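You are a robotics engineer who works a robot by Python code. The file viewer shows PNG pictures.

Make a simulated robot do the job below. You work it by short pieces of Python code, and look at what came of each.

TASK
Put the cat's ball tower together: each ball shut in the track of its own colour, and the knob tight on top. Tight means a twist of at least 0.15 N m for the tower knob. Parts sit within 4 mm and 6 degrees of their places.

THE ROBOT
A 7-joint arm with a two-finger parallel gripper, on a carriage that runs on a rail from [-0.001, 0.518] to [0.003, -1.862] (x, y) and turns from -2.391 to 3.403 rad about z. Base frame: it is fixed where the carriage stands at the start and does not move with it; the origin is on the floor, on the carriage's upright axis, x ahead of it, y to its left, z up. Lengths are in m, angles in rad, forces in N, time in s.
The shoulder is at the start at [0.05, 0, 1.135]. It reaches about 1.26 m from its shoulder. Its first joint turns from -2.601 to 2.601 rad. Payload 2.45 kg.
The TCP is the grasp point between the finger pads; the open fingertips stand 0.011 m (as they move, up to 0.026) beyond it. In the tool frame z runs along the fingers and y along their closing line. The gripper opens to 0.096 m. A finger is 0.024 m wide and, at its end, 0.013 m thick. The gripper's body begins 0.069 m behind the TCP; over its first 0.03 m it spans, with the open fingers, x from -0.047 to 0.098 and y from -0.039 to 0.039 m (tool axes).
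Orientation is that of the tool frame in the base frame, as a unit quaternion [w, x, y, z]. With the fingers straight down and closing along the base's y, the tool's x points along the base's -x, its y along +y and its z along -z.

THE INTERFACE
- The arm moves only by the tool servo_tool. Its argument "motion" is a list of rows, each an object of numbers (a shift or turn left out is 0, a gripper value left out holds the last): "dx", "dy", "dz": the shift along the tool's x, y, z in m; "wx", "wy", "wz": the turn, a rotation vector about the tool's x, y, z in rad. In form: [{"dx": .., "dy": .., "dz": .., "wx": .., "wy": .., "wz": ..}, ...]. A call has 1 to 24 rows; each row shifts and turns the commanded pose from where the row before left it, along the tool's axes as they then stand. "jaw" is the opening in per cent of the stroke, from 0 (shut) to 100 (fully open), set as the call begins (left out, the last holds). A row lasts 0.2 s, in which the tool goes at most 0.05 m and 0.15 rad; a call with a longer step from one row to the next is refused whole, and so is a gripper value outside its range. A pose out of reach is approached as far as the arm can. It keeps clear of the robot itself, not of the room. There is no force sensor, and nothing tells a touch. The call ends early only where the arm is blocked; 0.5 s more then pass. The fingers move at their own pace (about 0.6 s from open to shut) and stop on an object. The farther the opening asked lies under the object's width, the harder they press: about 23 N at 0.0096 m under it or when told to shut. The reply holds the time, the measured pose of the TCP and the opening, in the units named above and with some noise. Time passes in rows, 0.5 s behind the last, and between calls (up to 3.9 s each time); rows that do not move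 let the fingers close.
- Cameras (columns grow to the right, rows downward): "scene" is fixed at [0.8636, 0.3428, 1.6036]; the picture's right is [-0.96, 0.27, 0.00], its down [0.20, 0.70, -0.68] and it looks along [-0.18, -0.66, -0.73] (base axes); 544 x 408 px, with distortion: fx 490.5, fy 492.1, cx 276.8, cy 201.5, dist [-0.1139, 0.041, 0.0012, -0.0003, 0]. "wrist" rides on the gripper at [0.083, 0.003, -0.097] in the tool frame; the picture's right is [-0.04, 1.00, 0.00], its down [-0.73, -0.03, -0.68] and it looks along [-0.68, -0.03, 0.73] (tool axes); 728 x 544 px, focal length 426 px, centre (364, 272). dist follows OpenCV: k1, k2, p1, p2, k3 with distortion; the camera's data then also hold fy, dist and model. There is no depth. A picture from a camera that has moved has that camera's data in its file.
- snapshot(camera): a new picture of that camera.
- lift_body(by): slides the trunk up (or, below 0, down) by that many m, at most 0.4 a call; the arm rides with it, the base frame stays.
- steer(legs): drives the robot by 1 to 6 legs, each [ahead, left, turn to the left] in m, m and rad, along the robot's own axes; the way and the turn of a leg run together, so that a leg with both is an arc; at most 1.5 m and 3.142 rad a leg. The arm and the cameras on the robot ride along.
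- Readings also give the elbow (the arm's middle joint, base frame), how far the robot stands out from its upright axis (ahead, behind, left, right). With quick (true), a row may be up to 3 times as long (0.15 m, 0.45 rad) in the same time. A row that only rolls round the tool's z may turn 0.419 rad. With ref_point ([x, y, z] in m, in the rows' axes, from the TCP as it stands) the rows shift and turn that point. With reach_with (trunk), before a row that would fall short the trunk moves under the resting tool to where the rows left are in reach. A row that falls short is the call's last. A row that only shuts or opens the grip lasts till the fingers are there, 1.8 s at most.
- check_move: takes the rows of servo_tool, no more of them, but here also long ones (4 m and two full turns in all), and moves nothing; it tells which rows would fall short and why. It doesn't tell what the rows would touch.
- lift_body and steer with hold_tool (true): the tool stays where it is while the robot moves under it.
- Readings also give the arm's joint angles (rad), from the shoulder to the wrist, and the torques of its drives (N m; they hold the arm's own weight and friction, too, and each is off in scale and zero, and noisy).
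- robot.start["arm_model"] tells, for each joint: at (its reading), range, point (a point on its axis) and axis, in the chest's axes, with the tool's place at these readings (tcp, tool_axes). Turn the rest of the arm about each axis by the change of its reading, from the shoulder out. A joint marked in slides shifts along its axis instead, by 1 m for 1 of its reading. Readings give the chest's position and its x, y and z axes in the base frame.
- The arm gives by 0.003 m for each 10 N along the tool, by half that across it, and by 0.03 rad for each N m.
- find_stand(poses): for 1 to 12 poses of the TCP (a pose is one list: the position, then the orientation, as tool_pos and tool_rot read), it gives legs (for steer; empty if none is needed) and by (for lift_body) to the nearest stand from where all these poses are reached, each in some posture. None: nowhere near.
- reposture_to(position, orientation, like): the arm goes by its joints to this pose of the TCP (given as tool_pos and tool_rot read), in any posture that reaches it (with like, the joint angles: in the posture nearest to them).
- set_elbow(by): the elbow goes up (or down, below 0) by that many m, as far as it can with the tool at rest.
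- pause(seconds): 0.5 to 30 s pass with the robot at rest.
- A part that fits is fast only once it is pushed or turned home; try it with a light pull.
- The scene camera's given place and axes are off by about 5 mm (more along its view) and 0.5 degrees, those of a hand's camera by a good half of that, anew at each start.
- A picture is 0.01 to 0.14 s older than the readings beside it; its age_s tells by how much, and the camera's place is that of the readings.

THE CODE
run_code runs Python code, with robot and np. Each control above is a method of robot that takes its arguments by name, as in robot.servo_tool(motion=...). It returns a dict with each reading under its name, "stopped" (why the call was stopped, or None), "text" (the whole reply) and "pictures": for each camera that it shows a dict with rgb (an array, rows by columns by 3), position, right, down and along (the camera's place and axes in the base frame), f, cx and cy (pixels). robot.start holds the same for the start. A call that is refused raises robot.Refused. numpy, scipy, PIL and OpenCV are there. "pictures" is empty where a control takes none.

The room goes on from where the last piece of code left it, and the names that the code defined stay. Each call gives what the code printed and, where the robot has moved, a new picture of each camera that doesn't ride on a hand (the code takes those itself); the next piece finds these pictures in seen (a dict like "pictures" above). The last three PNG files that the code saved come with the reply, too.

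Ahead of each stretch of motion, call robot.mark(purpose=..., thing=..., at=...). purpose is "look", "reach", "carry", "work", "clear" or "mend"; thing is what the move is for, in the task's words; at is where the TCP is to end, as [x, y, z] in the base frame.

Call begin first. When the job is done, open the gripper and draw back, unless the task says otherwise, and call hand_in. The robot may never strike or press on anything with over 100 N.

Request:
begin()

```text
The code runs in /workdir/runs/start0.
time_s: 0.0
tool_pos: [0.3335, -0.4958, 1.0485]
tool_rot: [0.0, 0.0, 1.0, -0.001]
opening: 0.096
joint angles: [1.051, 1.792, 0.079, 0.045, 0.0, -1.792, -1.051]
joint torques: [2.7, 20.07, 9.15, 6.38, 0.27, -0.15, 0.14]
elbow: [0.2845, -0.4117, 1.2415]
trunk travel left (down, up): [-0.64, 0.07]
robot x, y, heading: [0.0016, -0.0029, 0.0]
stands out: [0.384, 0.267, 0.728, 2.073]
chest position: [0.0002, -0.0009, 1.136]
chest axes: [[1.0, 0.0, 0.0], [0.0, 1.0, 0.0], [0.0, 0.0, 1.0]]
at 0 s; pictures: scene
```

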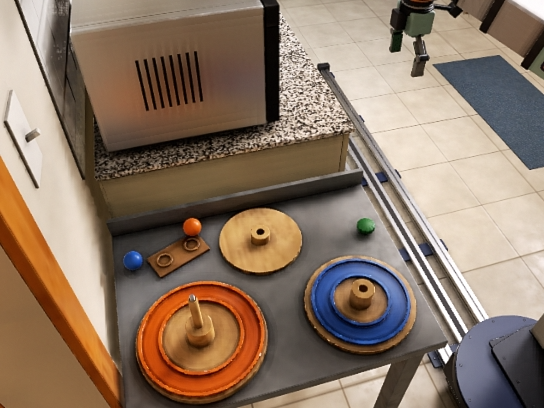

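```python
import json, cv2
from PIL import Image
print({k:(v if k!='pictures' else None) for k,v in robot.start.items()})
s=robot.snapshot(camera='scene'); w=robot.snapshot(camera='wrist')
print(s['text']); print(w['text'])
for k,v in s['pictures']['scene'].items():
    if k!='rgb': print(k,v)
for k,v in w['pictures']['wrist'].items():
    if k!='rgb': print(k,v)
im=s['pictures']['scene']['rgb']
Image.fromarray(im).resize((1632,1224),Image.LANCZOS).save('s.png')
Image.fromarray(w['pictures']['wrist']['rgb']).save('w.png')
print([x for x in dir(robot) if not x.startswith('_')])
```

```text
{'stopped': None, 'text': 'time_s: 0.0\ntool_pos: [0.3335, -0.4958, 1.0485]\ntool_rot: [0.0, 0.0, 1.0, -0.001]\nopening: 0.096\njoint angles: [1.051, 1.792, 0.079, 0.045, 0.0, -1.792, -1.051]\njoint torques: [2.7, 20.07, 9.15, 6.38, 0.27, -0.15, 0.14]\nelbow: [0.2845, -0.4117, 1.2415]\ntrunk travel left (down, up): [-0.64, 0.07]\nrobot x, y, heading: [0.0016, -0.0029, 0.0]\nstands out: [0.384, 0.267, 0.728, 2.073]\nchest position: [0.0002, -0.0009, 1.136]\nchest axes: [[1.0, 0.0, 0.0], [0.0, 1.0, 0.0], [0.0, 0.0, 1.0]]', 'time_s': 0.0, 'tool_pos': [0.3335, -0.4958, 1.0485], 'tool_rot': [0.0, 0.0, 1.0, -0.001], 'opening': 0.096, 'joint angles': [1.051, 1.792, 0.079, 0.045, 0.0, -1.792, -1.051], 'joint torques': [2.7, 20.07, 9.15, 6.38, 0.27, -0.15, 0.14], 'elbow': [0.2845, -0.4117, 1.2415], 'trunk travel left (down, up)': [-0.64, 0.07], 'robot x, y, heading': [0.0016, -0.0029, 0.0], 'stands out': [0.384, 0.267, 0.728, 2.073], 'chest position': [0.0002, -0.0009, 1.136], 'chest axes': [[1.0, 0.0, 0.0], [0.0, 1.0, 0.0], [0.0, 0.0, 1.0]], 'pictures': None, 'arm_model': {'at': [1.05016, 1.7928, 0.07906, 0.0459, 0.0, -1.7928, -1.05034], 'range': [[-2.56563, 2.56563], [0.66323, 2.40855], [0.0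, 0.29671], [0.0, 0.29671], [-2.86234, 2.86234], [-2.00713, 2.00713], [-3.00197, 3.00197]], 'point': [[0.05, 0.0, -0.13], [0.05, 0.0, 0.0], [0.2533, -0.3547, 0.0923], [0.2853, -0.4105, 0.1068], [0.2853, -0.4105, 0.1068], [0.3338, -0.4951, 0.1289], [0.3338, -0.4951, 0.0639]], 'axis': [[0.0, 0.0, -1.0], [-0.8675, -0.4974, 0.0], [0.4851, -0.8462, 0.2202], [0.4851, -0.8462, 0.2202], [0.4851, -0.8462, 0.2202], [-0.8676, -0.4973, 0.0], [0.0, 0.0, -1.0]], 'slides': [False, False, True, True, False, False, False], 'tcp': [0.3338, -0.4951, -0.0877], 'tool_axes': [[-1.0, 0.0, 0.0], [0.0, 1.0, 0.0], [0.0, 0.0, -1.0]]}}
taken
taken
position [0.8636 0.3428 1.6036]
right [-0.9635  0.2678  0.    ]
down [ 0.1952  0.7023 -0.6846]
along [-0.1833 -0.6596 -0.7289]
f 490.5
cx 276.8
cy 201.5
fy 492.1
dist [-0.1139  0.041   0.0012 -0.0003  0.    ]
model radial
age_s 0.042
position [ 0.2518 -0.4931  1.1447]
right [3.980e-02 9.992e-01 7.000e-04]
down [ 0.7338 -0.0297  0.6787]
along [ 0.6782 -0.0266 -0.7344]
f 425.9
cx 364.0
cy 272.0
age_s 0.048
['Refused', 'start']
at 0 s; pictures: s.png, w.png
```

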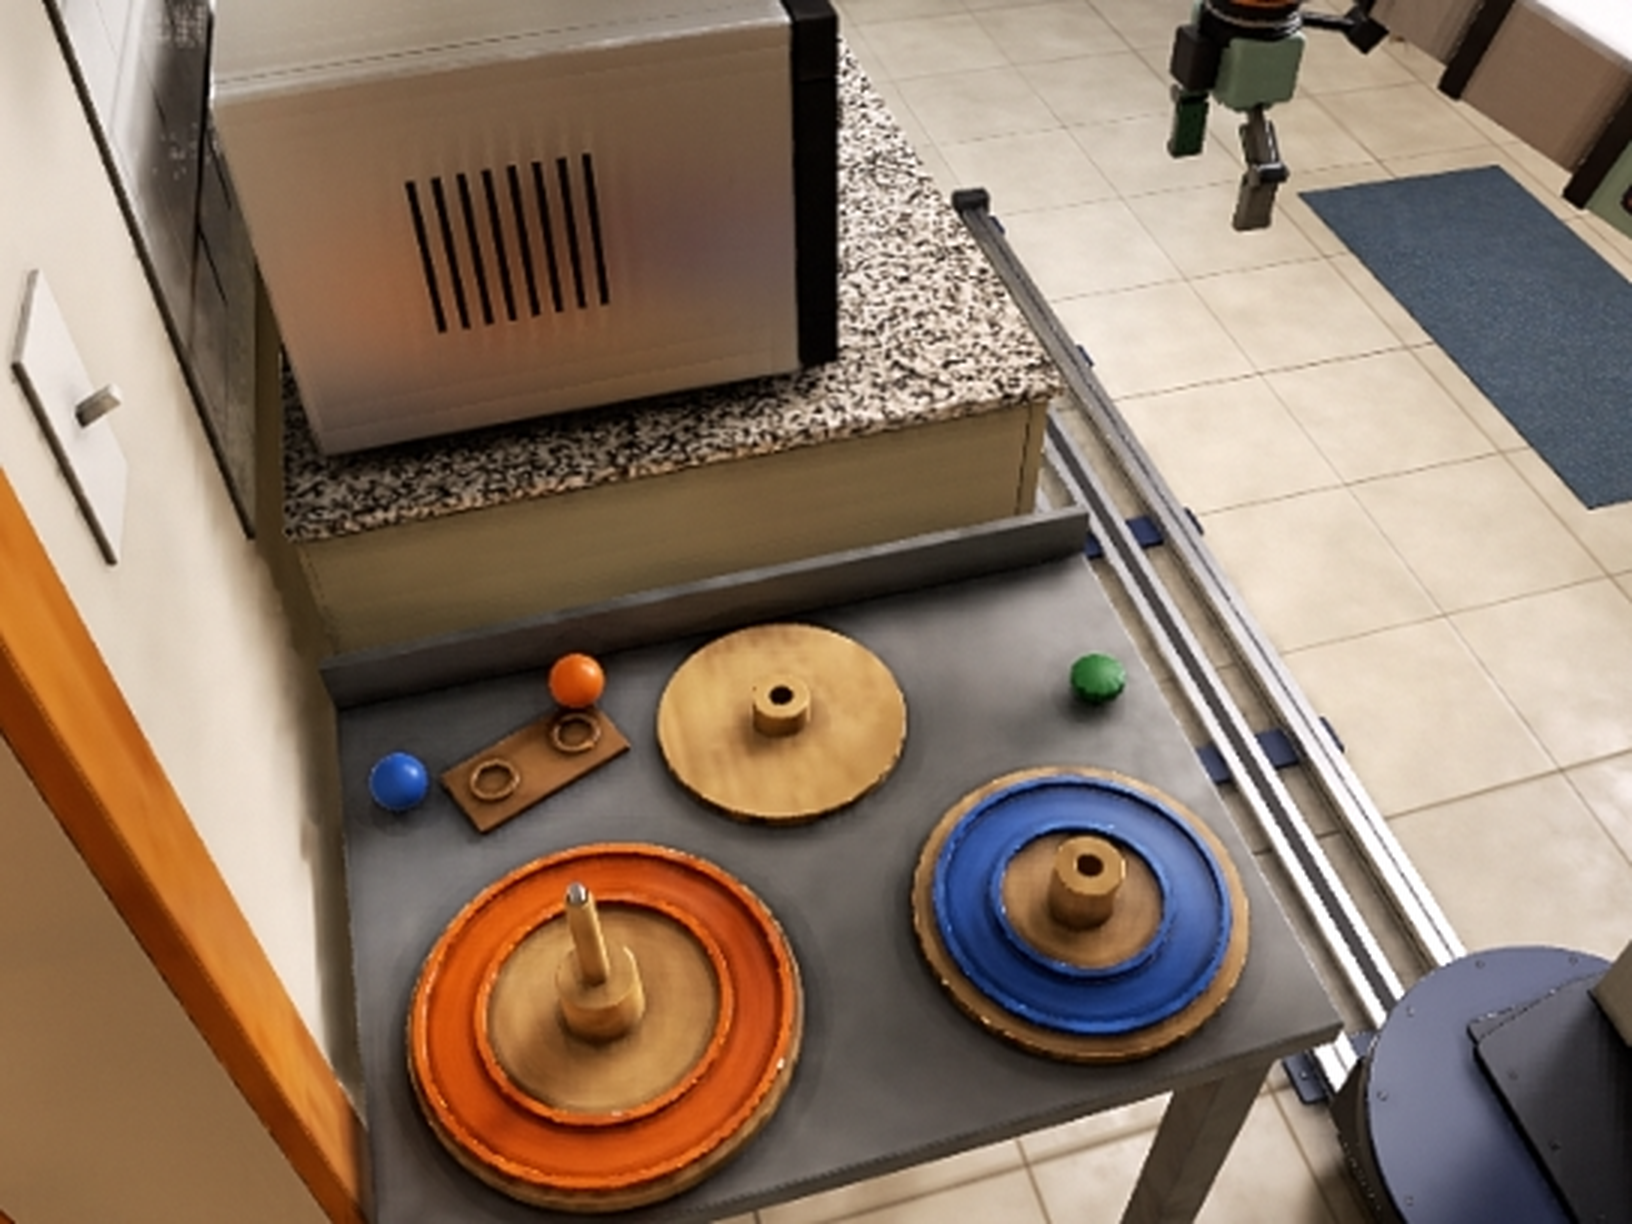

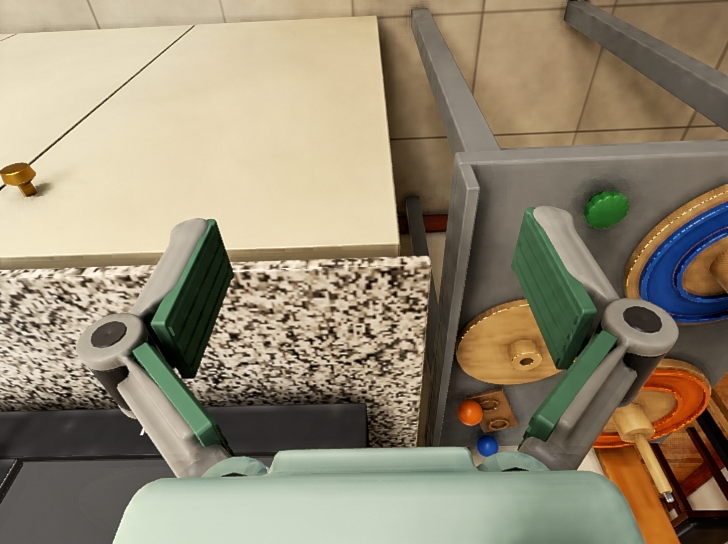

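```python
from scipy.spatial.transform import Rotation as Rot
from scipy.optimize import least_squares
np.set_printoptions(precision=4,suppress=True,linewidth=160)
def grab(cam,n=1):
    ps=[robot.snapshot(camera=cam)['pictures'][cam] for _ in range(n)]
    p=dict(ps[-1]); p['rgb']=np.mean([q['rgb'].astype(float) for q in ps],0).round().astype(np.uint8)
    for k in ['position','right','down','along']: p[k]=np.mean([np.array(q[k],float) for q in ps],0)
    return p
def KD(p):
    K=np.array([[p['f'],0,p['cx']],[0,p.get('fy',p['f']),p['cy']],[0,0,1.]])
    return K,np.array(p.get('dist',np.zeros(5)),float)
def Rc(p):
    R=np.array([p['right'],p['down'],p['along']],float).T
    u,s,vt=np.linalg.svd(R); return u@vt
def ray(p,uv):
    K,D=KD(p); uv=np.array(uv,float).reshape(-1,1,2)
    n=cv2.undistortPointsIter(uv,K,D,None,None,(3,50,1e-10)).reshape(-1,2)
    d=np.c_[n,np.ones(len(n))]@Rc(p).T
    d/=np.linalg.norm(d,axis=1,keepdims=True)
    return d if len(d)>1 else d[0]
def proj(p,X):
    K,D=KD(p); X=np.array(X,float).reshape(-1,3)
    c=(X-np.array(p['position']))@Rc(p)
    uv=cv2.projectPoints(c.reshape(-1,1,3),np.zeros(3),np.zeros(3),K,D)[0].reshape(-1,2)
    return uv if len(uv)>1 else uv[0]
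def onz(p,uv,z):
    d=ray(p,uv); o=np.array(p['position'])
    t=(z-o[2])/d[...,2]
    return o+d*np.array(t)[...,None]
def tri(obs):
    A=np.zeros((3,3));b=np.zeros(3)
    for p,uv in obs:
        d=ray(p,uv);M=np.eye(3)-np.outer(d,d);A+=M;b+=M@np.array(p['position'])
    X=np.linalg.solve(A,b)
    return X,[ (proj(p,X)-np.array(uv)).round(1) for p,uv in obs]
from PIL import ImageDraw
def crop(p,box,sc,name,pts=None,curves=None,grid=20,gamma=1.0):
    x0,y0,x1,y1=box
    a=p['rgb']
    if gamma!=1: a=(255*(a/255.)**gamma).astype(np.uint8)
    im=Image.fromarray(a).crop(box).resize(((x1-x0)*sc,(y1-y0)*sc),Image.BICUBIC)
    d=ImageDraw.Draw(im)
    f=lambda u,v:((u-x0+.5)*sc,(v-y0+.5)*sc)
    if grid:
        for u in range(-(-x0//grid)*grid,x1,grid):
            d.line([f(u,y0-.5),(f(u,0)[0],8)],fill=(0,255,255)); d.text((f(u,0)[0]+2,8),str(u),fill=(0,255,255))
        for v in range(-(-y0//grid)*grid,y1,grid):
            d.line([f(x0-.5,v),(8,f(0,v)[1])],fill=(0,255,255)); d.text((10,f(0,v)[1]-5),str(v),fill=(0,255,255))
    for q in (pts if pts is not None else []):
        x,y=f(*q); d.line([x-5,y,x+5,y],fill=(0,255,0)); d.line([x,y-5,x,y+5],fill=(0,255,0))
    for c in (curves or []):
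        for q in c:
            x,y=f(*q); d.ellipse([x-1,y-1,x+1,y+1],fill=(0,255,0))
    if name: im.save(name)
    return im
S0=grab('scene',8); W0=grab('wrist',8)
crop(S0,(110,190,310,408),6,'a.png'); crop(S0,(280,190,460,370),7,'b.png'); crop(W0,(440,170,728,520),4,'c.png')
```

```text
at 0 s; pictures: a.png, b.png, c.png
```

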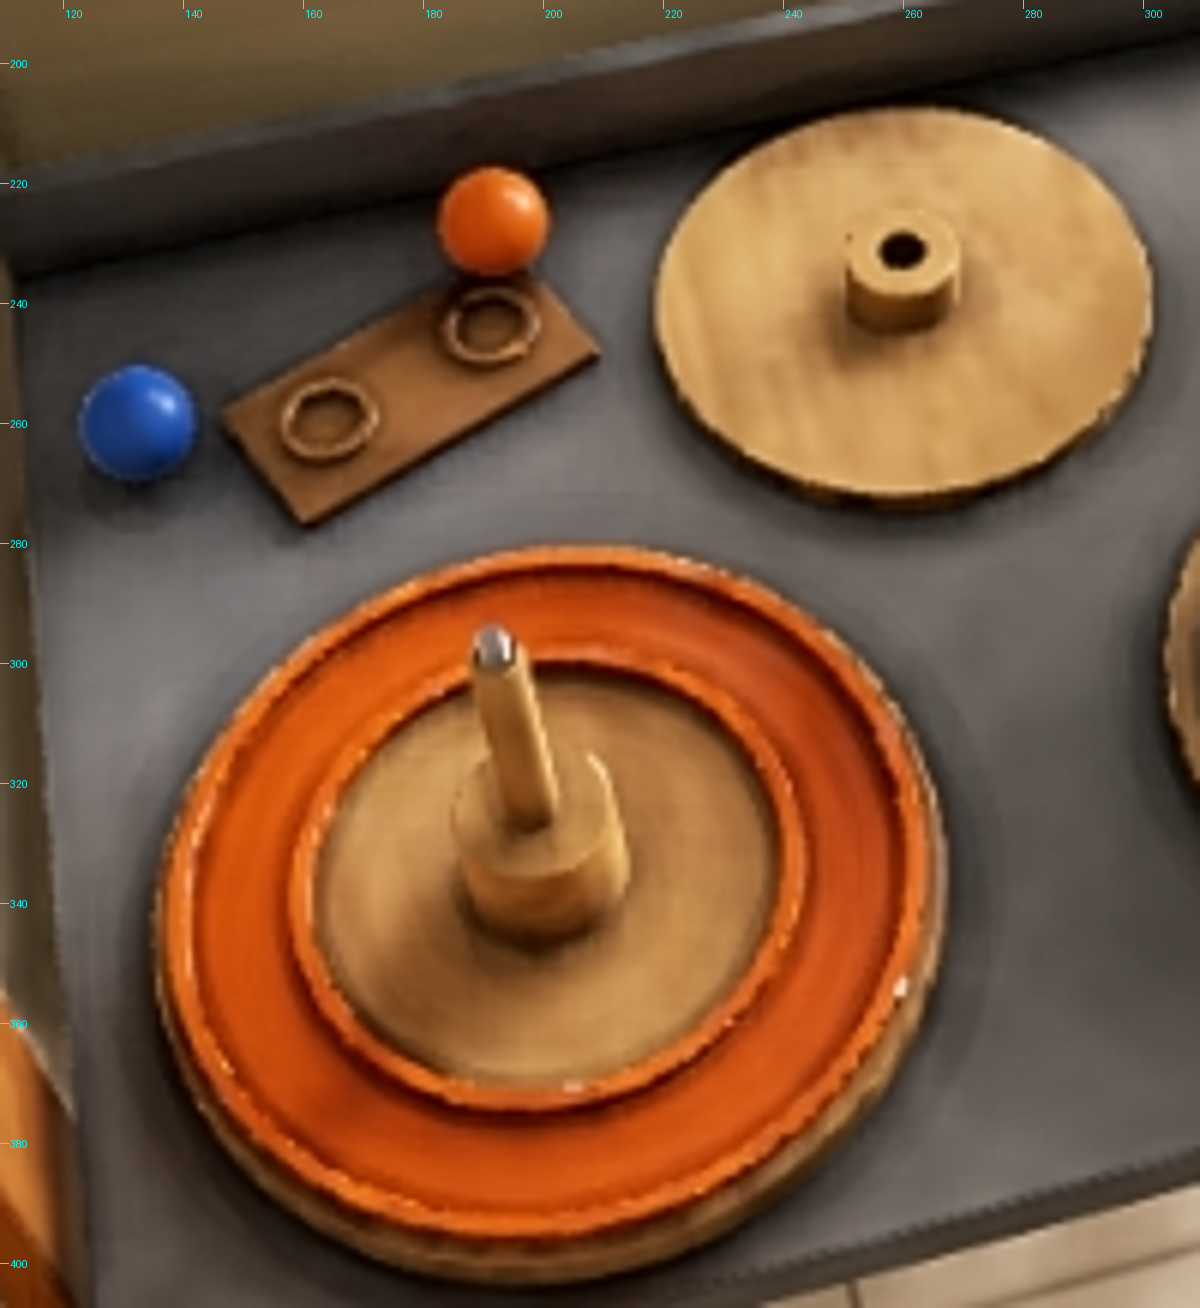

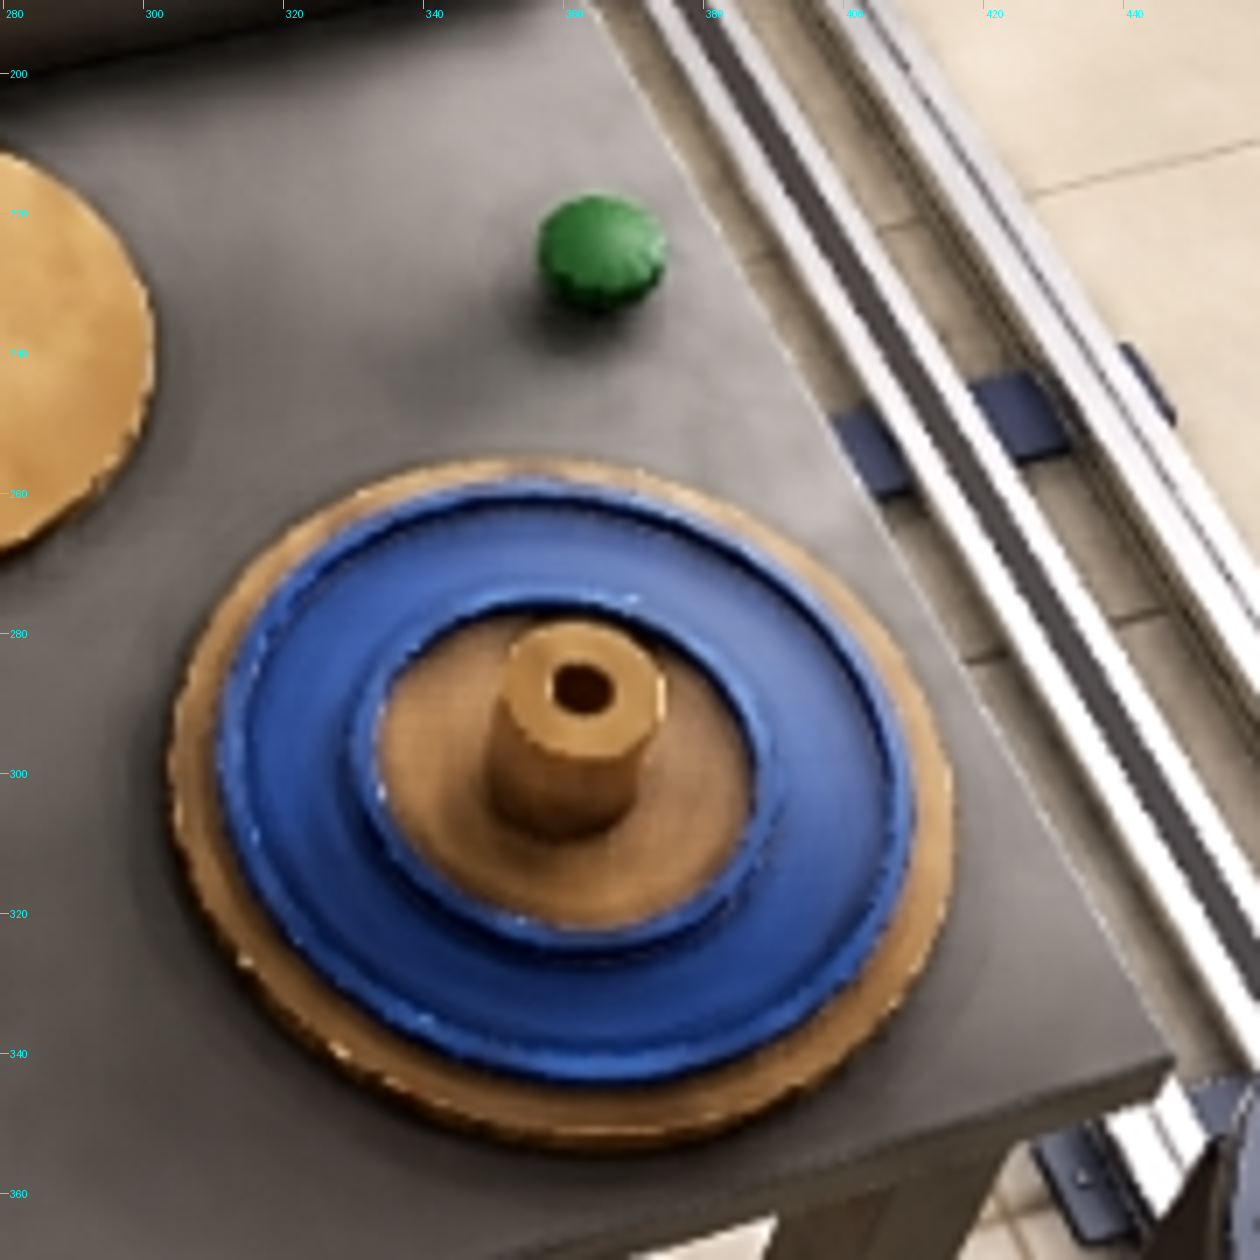

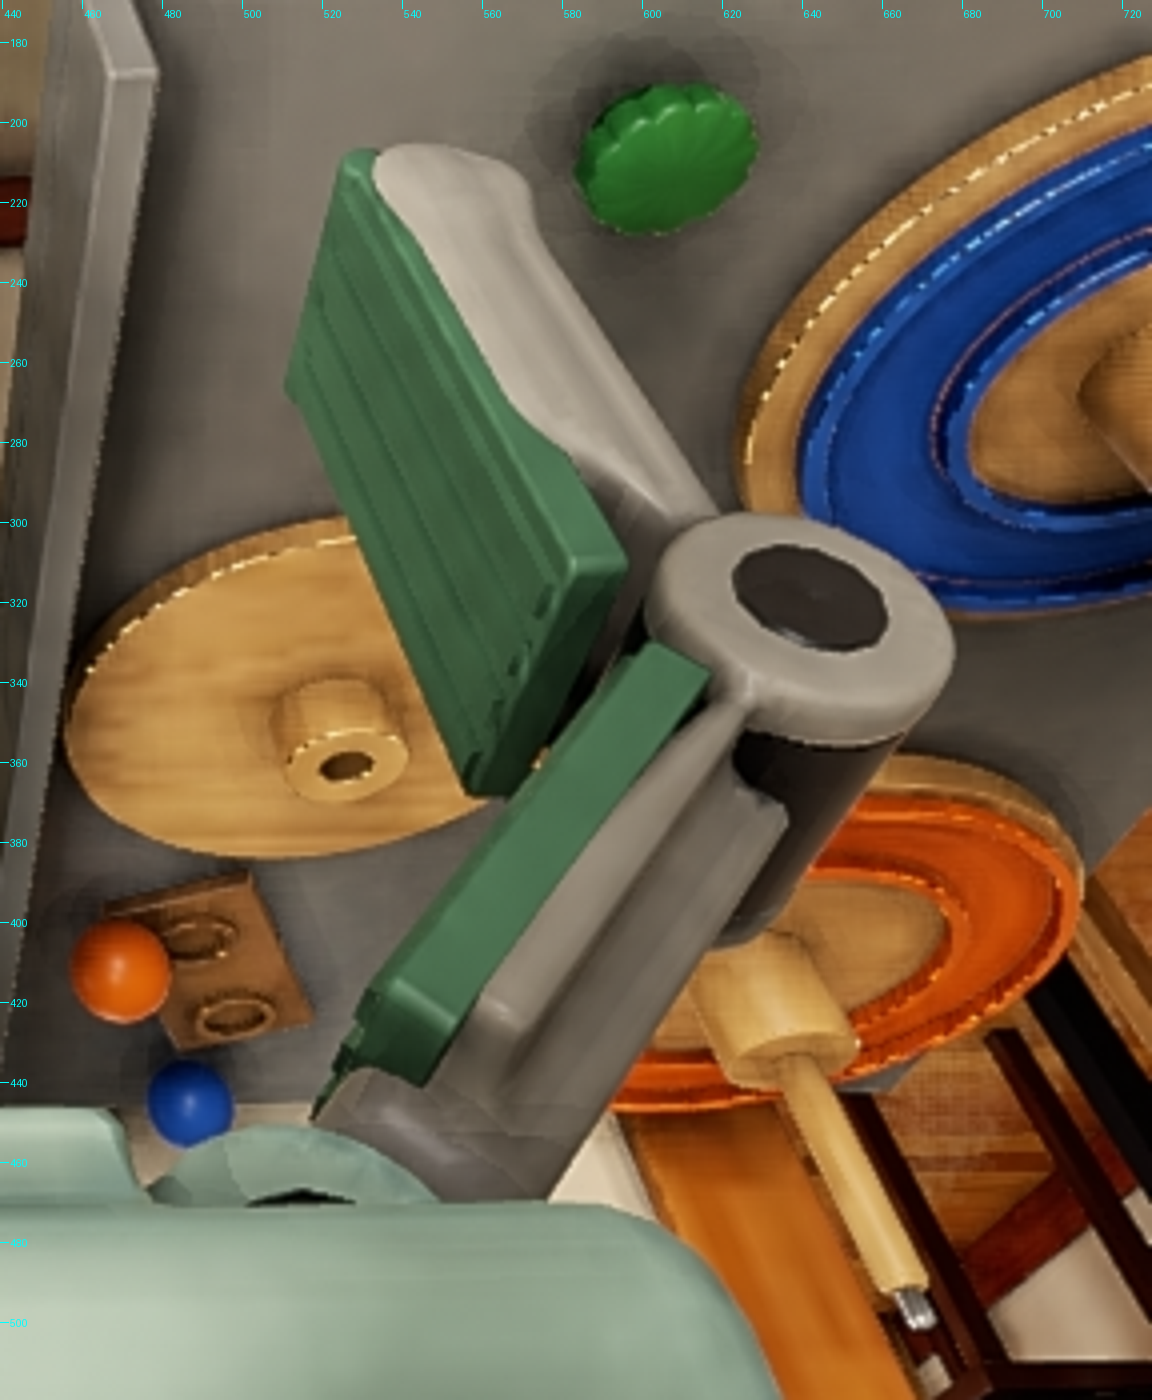

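```python
A=lambda x,y:(110+x/6-.5,190+y/6-.5); B=lambda x,y:(280+x/7-.5,190+y/7-.5); C=lambda x,y:(440+x/4-.5,170+y/4-.5)
for n,a,c in [('orange',A(494,221),C(121,972)),('blue',A(138,423),C(190,1103)),('lidhole',A(902,250),C(346,766)),('knobtop',B(602,240),C(668,168)),('posttip',A(492,640),C(920,1322)),('holder corner',A(598,350),C(250,876)),('holder c2',A(305,520),C(311,1020)),('ring1',A(491,325),C(197,942)),('ring2',A(329,420),C(236,1018)),('hubtop',A(529,812),C(793,1060))]:
    X,e=tri([(S0,a),(W0,c)]); print(n,X,e,np.linalg.norm(X-S0['position']))
```

```text
orange [ 0.8579 -0.3543  0.8113] [array([-0.3, -0.4]), array([ 0.4, -0.5])] 1.0553501306674082
blue [ 0.9893 -0.3057  0.8019] [array([-0.3, -0.4]), array([ 0.4, -0.5])] 1.0387961063738795
lidhole [ 0.7224 -0.2994  0.8149] [array([-0.2, -0.2]), array([ 0.3, -0.4])] 1.0268661998127562
knobtop [ 0.4963 -0.2678  0.8032] [array([-0.4, -0.2]), array([ 0.9, -0.7])] 1.0716160650284627
posttip [ 0.8827 -0.1044  0.9309] [array([-0.8, -0.7]), array([ 0.9, -0.9])] 0.8080019560285115
holder corner [ 0.8312 -0.3051  0.7882] [array([-0.1, -0.1]), array([ 0.1, -0.1])] 1.042000554438781
holder c2 [ 0.9396 -0.26    0.7901] [array([-0.4, -0.4]), array([ 0.5, -0.6])] 1.015342385343449
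ring1 [ 0.866  -0.3209  0.7951] [array([-0.2, -0.2]), array([ 0.3, -0.3])] 1.0460150342991301
ring2 [ 0.9264 -0.2951  0.7954] [array([-0.4, -0.4]), array([ 0.4, -0.5])] 1.0314739292491808
hubtop [ 0.8837 -0.1038  0.8388] [array([-0.5, -0.4]), array([ 0.5, -0.5])] 0.8858341192175736
at 0 s; pictures: none, as the robot has not moved
```

```python
zt=0.783
print('table back edge',onz(S0,A(18,278),zt),onz(S0,A(72,1110),zt),onz(S0,A(95,1300),zt))
print('lip foot',onz(S0,A(420,200),zt),onz(S0,A(1190,50),zt),onz(S0,(1085/3-.5,555/3-.5),zt))
print('front corner',onz(S0,B(1172,1058),zt))
print('lip top',tri([(S0,(1088/3-.5,512/3-.5)),(W0,C(158,72))]))
print('counter corner',tri([(S0,(1058/3-.5,385/3-.5)),(W0,(430,264))]))
print('counter back',onz(S0,(285/3,535/3),0.9),'micro foot',onz(S0,(325/3,455/3),0.9),onz(S0,(835/3,360/3),0.9))
from scipy.ndimage import map_coordinates, gaussian_filter
def circ(c,r,n=120,a0=0,a1=2*np.pi):
    t=np.linspace(a0,a1,n,endpoint=False); return np.c_[c[0]+r*np.cos(t),c[1]+r*np.sin(t),np.full(n,c[2])]
def fitc(P):
    M=np.c_[2*P[:,:2],np.ones(len(P))]; s=np.linalg.lstsq(M,(P[:,:2]**2).sum(1),rcond=None)[0]
    r=np.sqrt(s[2]+s[0]**2+s[1]**2); return s[:2],r,np.std(np.linalg.norm(P[:,:2]-s[:2],axis=1))
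for n,pts,z in [('or outer',[A(600,553),A(178,900),A(520,1225),A(915,850),A(330,650),A(820,660),A(830,1085),A(260,1110)],0.806),
 ('or inner',[A(580,655),A(300,890),A(530,1098),A(795,860),A(400,710),A(730,1015),A(360,1020)],0.806),
 ('bl outer',[B(540,485),B(232,750),B(600,1065),B(905,800),B(800,590),B(330,960)],0.80),
 ('bl inner',[B(560,595),B(365,750),B(590,938),B(765,770)],0.80),
 ('bl disc',[B(540,457),B(170,770),B(610,1135),B(952,820),B(245,960),B(340,1050)],0.793),
 ('lid',[A(900,107),A(656,300),A(900,495),A(1152,290),A(1105,415)],0.793)]:
    print(n,fitc(onz(S0,pts,z)))
for z in [.83,.84,.85]: print('blue hole',onz(S0,B(583,689),z))
print('blue hub top',fitc(onz(S0,[B(583,620),B(502,690),B(585,758),B(665,690)],.84)),fitc(onz(S0,[B(583,664),B(552,689),B(583,714),B(615,689)],.84)))
print('lid hub top',fitc(onz(S0,[A(846,250),A(903,294),A(960,250),A(903,207)],.815)),fitc(onz(S0,[A(879,250),A(902,269),A(925,250),A(902,232)],.815)))
print('knob',fitc(onz(S0,[B(538,245),B(602,194),B(667,245),B(602,292)],.803)))
crop(S0,(360,0,544,110),7,'a.png')
```

```text
table back edge [ 1.0297 -0.3973  0.783 ] [ 1.0312 -0.0727  0.783 ] [ 1.0291 -0.0142  0.783 ]
lip foot [ 0.8821 -0.3953  0.783 ] [ 0.585  -0.3917  0.783 ] [ 0.4488 -0.3994  0.783 ]
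front corner [0.4486 0.0223 0.783 ]
lip top (array([ 0.4507, -0.4023,  0.8272]), [array([0.1, 0.1]), array([-0.3,  0.3])])
counter corner (array([ 0.4631, -0.4544,  0.912 ]), [array([0.8, 0.7]), array([-2.2,  2.5])])
counter back [ 1.0354 -0.4599  0.9   ] micro foot [ 1.005  -0.5389  0.9   ] [ 0.6133 -0.5443  0.9   ]
or outer (array([ 0.8812, -0.1022]), np.float64(0.10935462471101037), np.float64(0.0017741954312136894))
or inner (array([ 0.8805, -0.1031]), np.float64(0.07351377584173995), np.float64(0.0010297424130282476))
bl outer (array([ 0.5747, -0.0994]), np.float64(0.09176461889879248), np.float64(0.0003384349927404576))
bl inner (array([ 0.5755, -0.0989]), np.float64(0.05455359786806495), np.float64(0.00010413840700187888))
bl disc (array([ 0.5752, -0.0999]), np.float64(0.1072129065326251), np.float64(0.0004379643297116086))
lid (array([ 0.7217, -0.2984]), np.float64(0.08775142603386128), np.float64(0.0003277750130709745))
blue hole [ 0.5734 -0.1016  0.83  ]
blue hole [ 0.5771 -0.0958  0.84  ]
blue hole [ 0.5809 -0.0901  0.85  ]
blue hub top (array([ 0.5769, -0.0961]), np.float64(0.021588442100177775), np.float64(2.0436153948286135e-05)) (array([ 0.577 , -0.0958]), np.float64(0.008090533511624566), np.float64(0.000263270459789334))
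lid hub top (array([ 0.7218, -0.2986]), np.float64(0.019725382807650692), np.float64(0.00011834672514986067)) (array([ 0.7221, -0.2985]), np.float64(0.008174689374709054), np.float64(0.00016422033868792642))
knob (array([ 0.4959, -0.2663]), np.float64(0.01996869341932189), np.float64(4.765942077517739e-05))
at 0 s; pictures: a.png
```

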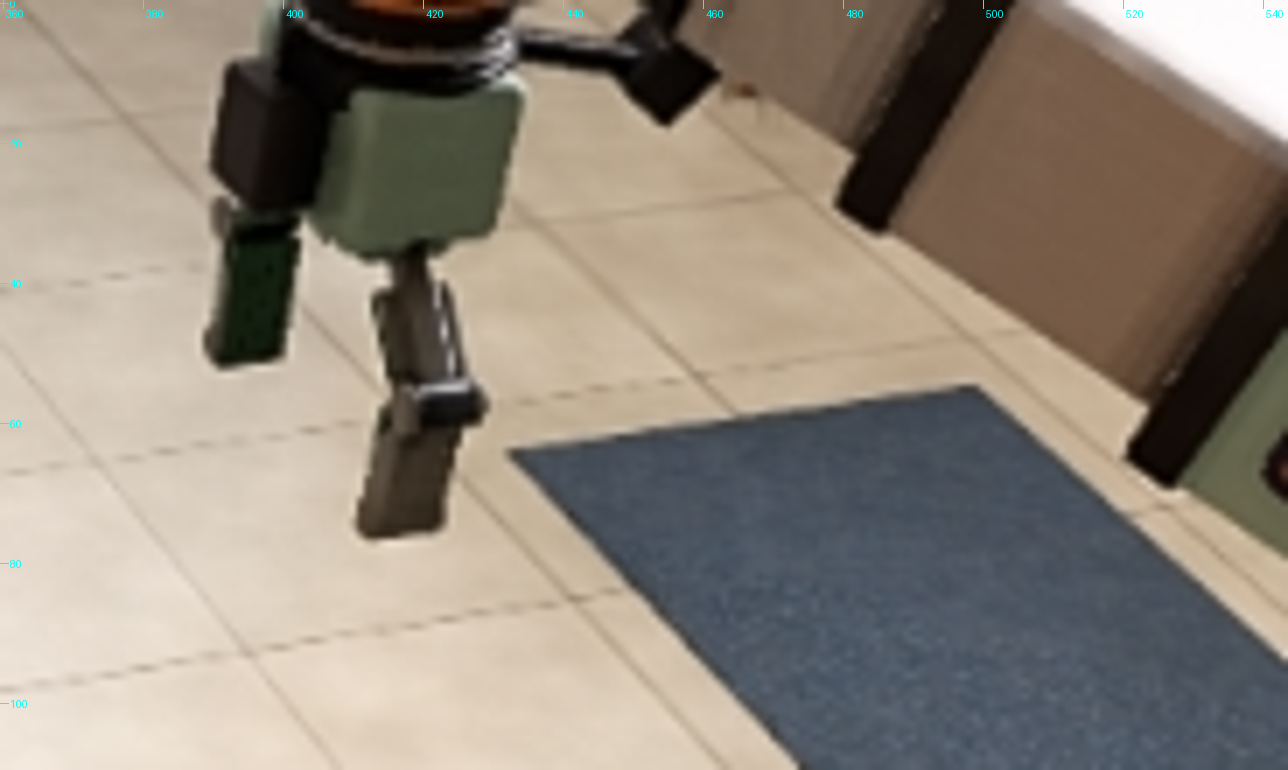

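```python
from scipy.interpolate import CubicSpline, PchipInterpolator
from scipy.spatial.transform import Slerp
def q2R(q): return Rot.from_quat([q[1],q[2],q[3],q[0]])
R0=q2R([0,0,1,0])
def ori(yaw=0,tilt=0):
    # yaw about base z; tilt about base y (negative: fingers lean toward +x)
    return Rot.from_euler('y',tilt,degrees=True)*Rot.from_euler('z',yaw,degrees=True)*R0
cmd=[np.array(robot.start['tool_pos']),q2R(robot.start['tool_rot'])]
last=robot.start; LOG=[]
def plan(wps,v=0.04,w=0.13,start=None,ease=True):
    st=start or cmd
    P=np.array([st[0]]+[np.array(p,float) for p,_ in wps]); Rs=[st[1]]+[r for _,r in wps]
    seg=np.array([max(np.linalg.norm(P[i+1]-P[i])/v,(Rs[i].inv()*Rs[i+1]).magnitude()/w,1e-3) for i in range(len(P)-1)])
    T=np.r_[0,np.cumsum(seg)]
    f=PchipInterpolator(T,P); g=Slerp(T,Rot.concatenate(Rs))
    tt=np.linspace(0,T[-1],600); pp=f(tt); rr=g(tt)
    ds=np.maximum(np.linalg.norm(np.diff(pp,axis=0),axis=1)/v,(rr[:-1].inv()*rr[1:]).magnitude()/w)+1e-9
    s=np.r_[0,np.cumsum(ds)]
    n=max(1,int(np.ceil(s[-1]+(1.2 if ease else 0)-1e-4)))
    wt=np.ones(n)
    if ease and n>=4: wt[0]=.55; wt[-1]=.35; wt[-2]=.8
    elif ease and n>=2: wt[-1]=.5
    u=np.cumsum(wt)/wt.sum()*s[-1]
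    t=np.clip(np.interp(u,s,tt),0,T[-1])
    rows=[];p,r=st
    for ti in t:
        pn,rn=f(ti),g(ti); d=r.inv().apply(pn-p); a=(r.inv()*rn).as_rotvec()
        rows.append(dict(zip(['dx','dy','dz','wx','wy','wz'],map(float,np.r_[d,a])))); p,r=pn,rn
    return rows,[p,r]
def show(r):
    e=(q2R(r['tool_rot'])*cmd[1].inv()).as_rotvec()
    print('t',r['time_s'],'stopped',r['stopped'],'pos',r['tool_pos'],'err mm',(np.array(r['tool_pos'])-cmd[0])*1000,'rot err',e,'open',r['opening'])
    print('   q',r['joint angles'],'tau',r['joint torques'])
def go(wps,jaw=None,v=0.04,w=0.13,ease=True):
    global last
    rows,end=plan(wps,v,w,ease=ease)
    assert len(rows)<=24,len(rows)
    kw={} if jaw is None else {'jaw':jaw}
    r=robot.servo_tool(motion=rows,**kw); last=r; LOG.append(r)
    cmd[0],cmd[1]=end
    show(r)
    if r['stopped']: print(r['text']); raise RuntimeError('stopped')
    return r
def grip(j,n=1):
    global last
    r=robot.servo_tool(motion=[{'dx':0}]*n,jaw=j); last=r; LOG.append(r); show(r); return r
print(w.keys())
wps=[([0.52,-0.37,1.04],ori(-30)),([0.76,-0.335,0.99],ori(-70)),([0.858,-0.35,0.90],ori(-90))]
rows,end=plan(wps,v=0.045); print(len(rows))
ck=robot.check_move(motion=rows); print(ck['text'])
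```

```text
dict_keys(['stopped', 'text', 'taken', 'pictures'])
15
every row is in reach
at 0 s; pictures: scene
```

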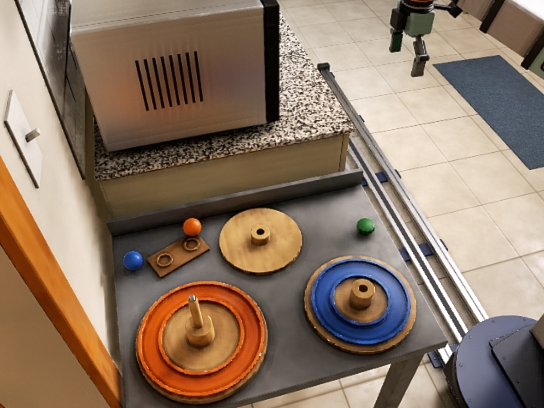

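```python
robot.mark(purpose='reach',thing='orange ball',at=[0.858,-0.354,0.815])
r=go(wps,jaw=72,v=0.045)
W1=grab('wrist',6); S1=grab('scene',6)
Image.fromarray(W1['rgb']).resize((1456,1088),Image.BICUBIC).save('a.png')
crop(S1,(90,80,330,320),5,'b.png')
print(W1['position'])
```

```text
t 3.5 stopped None pos [0.8581, -0.3472, 0.8988] err mm [ 0.1  2.8 -1.2] rot err [-0.0028 -0.0028 -0.    ] open 0.0688
   q [0.407, 1.548, 0.223, 0.195, -0.002, -1.546, 1.164] tau [2.19, 29.83, -1.63, -1.6, 0.29, -0.05, 0.2]
[ 0.8611 -0.2664  0.9963]
at 4 s; pictures: scene, a.png, b.png
```

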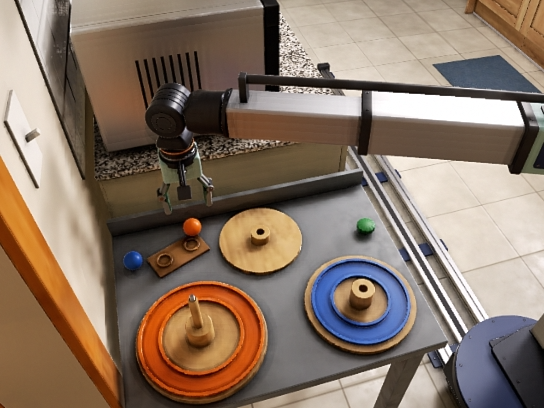

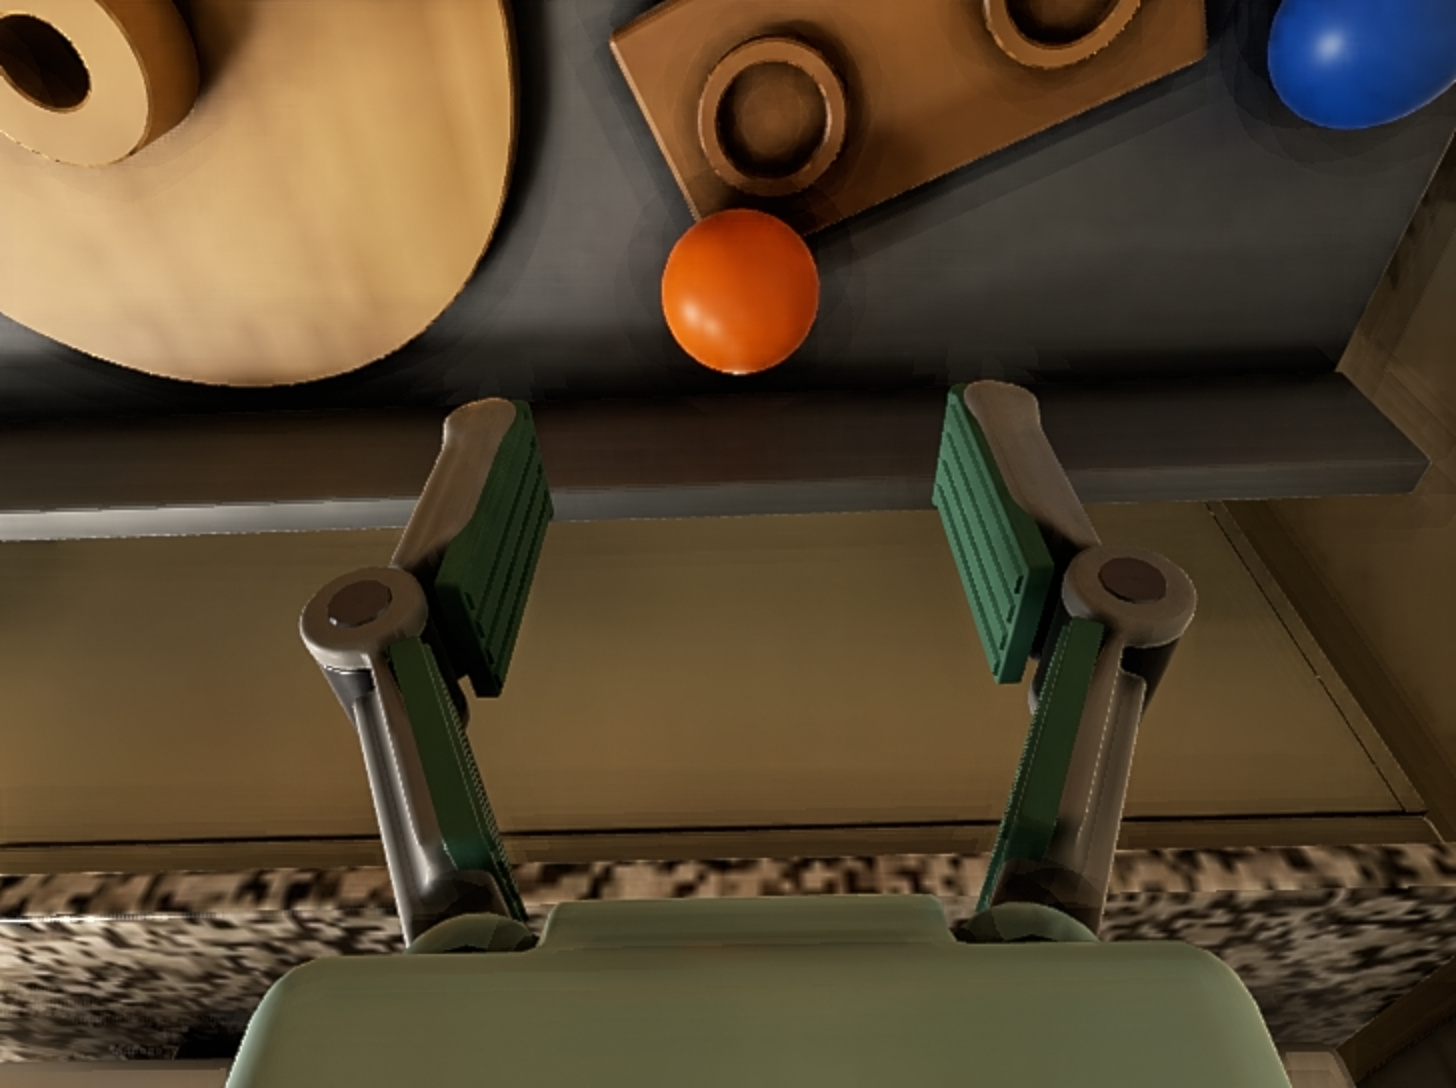

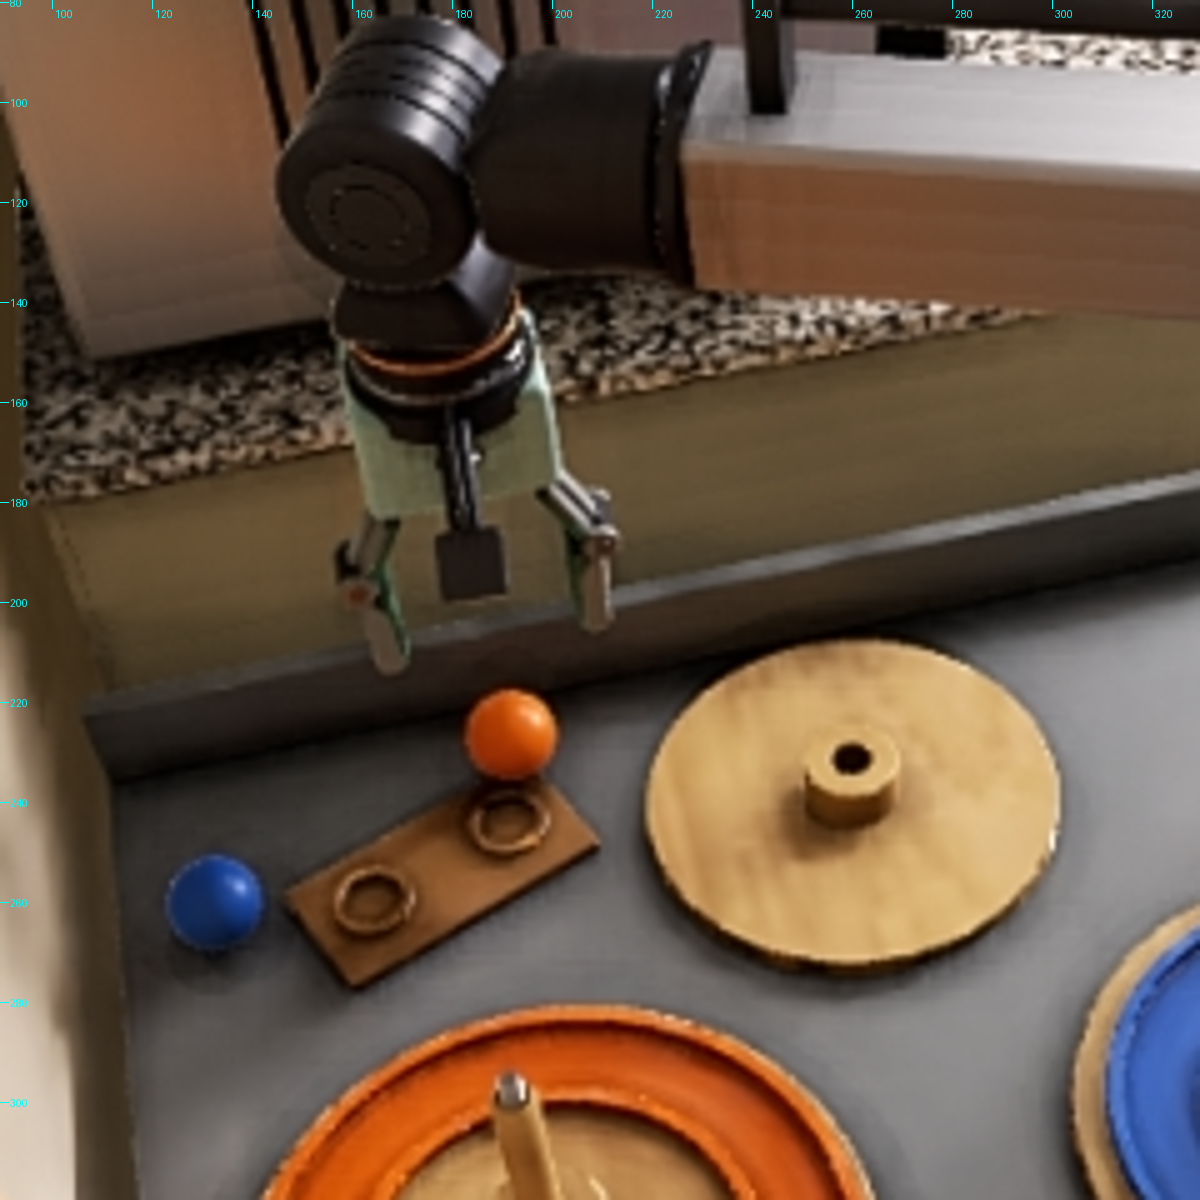

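```python
H=lambda x,y:(x/2-.5,y/2-.5)
def sph(p,mask):
    cs,_=cv2.findContours(mask.astype(np.uint8),cv2.RETR_EXTERNAL,cv2.CHAIN_APPROX_NONE)
    c=max(cs,key=cv2.contourArea)[:,0].astype(float)
    hh,ww=mask.shape; c=c[(c[:,0]>1)&(c[:,1]>1)&(c[:,0]<ww-2)&(c[:,1]<hh-2)]
    d=ray(p,c)
    k=np.ones(len(d),bool)
    for _ in range(5):
        n=np.linalg.lstsq(d[k],np.ones(k.sum()),rcond=None)[0]; ax=n/np.linalg.norm(n)
        a=np.arccos(d@ax); am=np.median(a[k]); k=np.abs(a-am)<max(2*np.std(a[k]),.6/p['f'])
    return ax,am+.5/p['f']
def hsvm(p,lo,hi,box=None):
    m=cv2.inRange(cv2.cvtColor(p['rgb'],cv2.COLOR_RGB2HSV),np.array(lo),np.array(hi))>0
    if box is not None:
        k=np.zeros_like(m);k[box[1]:box[3],box[0]:box[2]]=1;m&=k
    return m
ax,a=sph(W1,hsvm(W1,(0,215,90),(16,255,255),(325,100,415,192)))
print('orange by size',W1['position']+ax*0.02/np.sin(a),a)
uo=proj(W1,W1['position']+ax)
print(tri([(S0,A(494,221)),(W0,C(121,972)),(W1,uo)]))
X,_=tri([(W0,C(121,972)),(W1,uo)]); print(X,np.linalg.norm(X-W1['position'])*np.sin(a))
ax,a=sph(W1,hsvm(W1,(100,120,40),(130,255,255)))
ub=proj(W1,W1['position']+ax)
X,e=tri([(S0,A(138,423)),(W0,C(190,1103)),(W1,ub)]);print('blue',X,e,np.linalg.norm(X-W1['position'])*np.sin(a))
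print('corner',tri([(S0,A(598,350)),(W0,C(250,876)),(W1,H(611,38))]))
print('ring1',tri([(S0,A(491,325)),(W0,C(197,942)),(W1,H(773,114))]))
print('lidhole',tri([(S0,A(902,250)),(W0,C(346,766)),(W1,H(42,62))]))
print('table corner',tri([(S0,A(18,278)),(W1,H(1338,372))]))
print('wall?',onz(W1,H(1425,812),0.88))
```

```text
orange by size [ 0.8606 -0.3701  0.7876] 0.08591994555572091
(array([ 0.859 , -0.3556,  0.8114]), [array([-0.9, -0.7]), array([-0.5, -0.1]), array([-3.8, -5.3])])
[ 0.86   -0.3562  0.8121] 0.017586719212710038
blue [ 0.9886 -0.3081  0.8018] [array([-0.1, -1.4]), array([-1. , -0.7]), array([  5.3, -10.7])] 0.017928930789797754
corner (array([ 0.8325, -0.3071,  0.7875]), [array([-0.8, -0.4]), array([-1.5, -0. ]), array([-5.4, -8.2])])
ring1 (array([ 0.8672, -0.3223,  0.7949]), [array([-0.8, -0.5]), array([-0.8, -0. ]), array([-4. , -5.8])])
lidhole (array([ 0.7242, -0.3017,  0.8127]), [array([-1.3, -0.1]), array([-2.1, -0.9]), array([-13.6,  -8.6])])
table corner (array([ 1.0311, -0.4018,  0.7814]), [array([-0.5, -1. ]), array([-1.5, -3.9])])
wall? [ 1.0368 -0.4777  0.88  ]
at 4 s; pictures: none, as the robot has not moved
```

```python
ps=[robot.snapshot(camera='wrist')['pictures']['wrist'] for _ in range(10)]
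print(np.array([p['position'] for p in ps]).std(0),np.array([p['along'] for p in ps]).std(0),np.array([p['position'] for p in ps]).mean(0))
print(W0['position'],R0.inv().apply(W0['position']-np.array([0.3338,-0.4951,1.048])))
print(R0.inv().as_matrix()@Rc(W0)); print(ori(-90).inv().as_matrix()@Rc(W1))
a=crop(W1,(190,180,300,360),6,None,gamma=.7); b=crop(W1,(450,180,560,360),6,None,gamma=.7)
im=Image.new('RGB',(1320,1080)); im.paste(a,(0,0)); im.paste(b,(660,0)); im.save('a.png')
a=crop(W0,(140,200,250,390),6,None,gamma=.7); b=crop(W0,(500,200,610,390),6,None,gamma=.7)
im=Image.new('RGB',(1320,1140)); im.paste(a,(0,0)); im.paste(b,(660,0)); im.save('b.png')
```

```text
[0. 0. 0.] [0. 0. 0.] [ 0.8611 -0.2664  0.9963]
[ 0.2518 -0.4931  1.1447] [ 0.082   0.002  -0.0967]
[[-0.0398 -0.7338 -0.6782]
 [ 0.9992 -0.0297 -0.0265]
 [-0.0007 -0.6787  0.7344]]
[[-0.0384 -0.7322 -0.68  ]
 [ 0.9993 -0.0294 -0.0247]
 [-0.0019 -0.6805  0.7328]]
at 4 s; pictures: a.png, b.png
```

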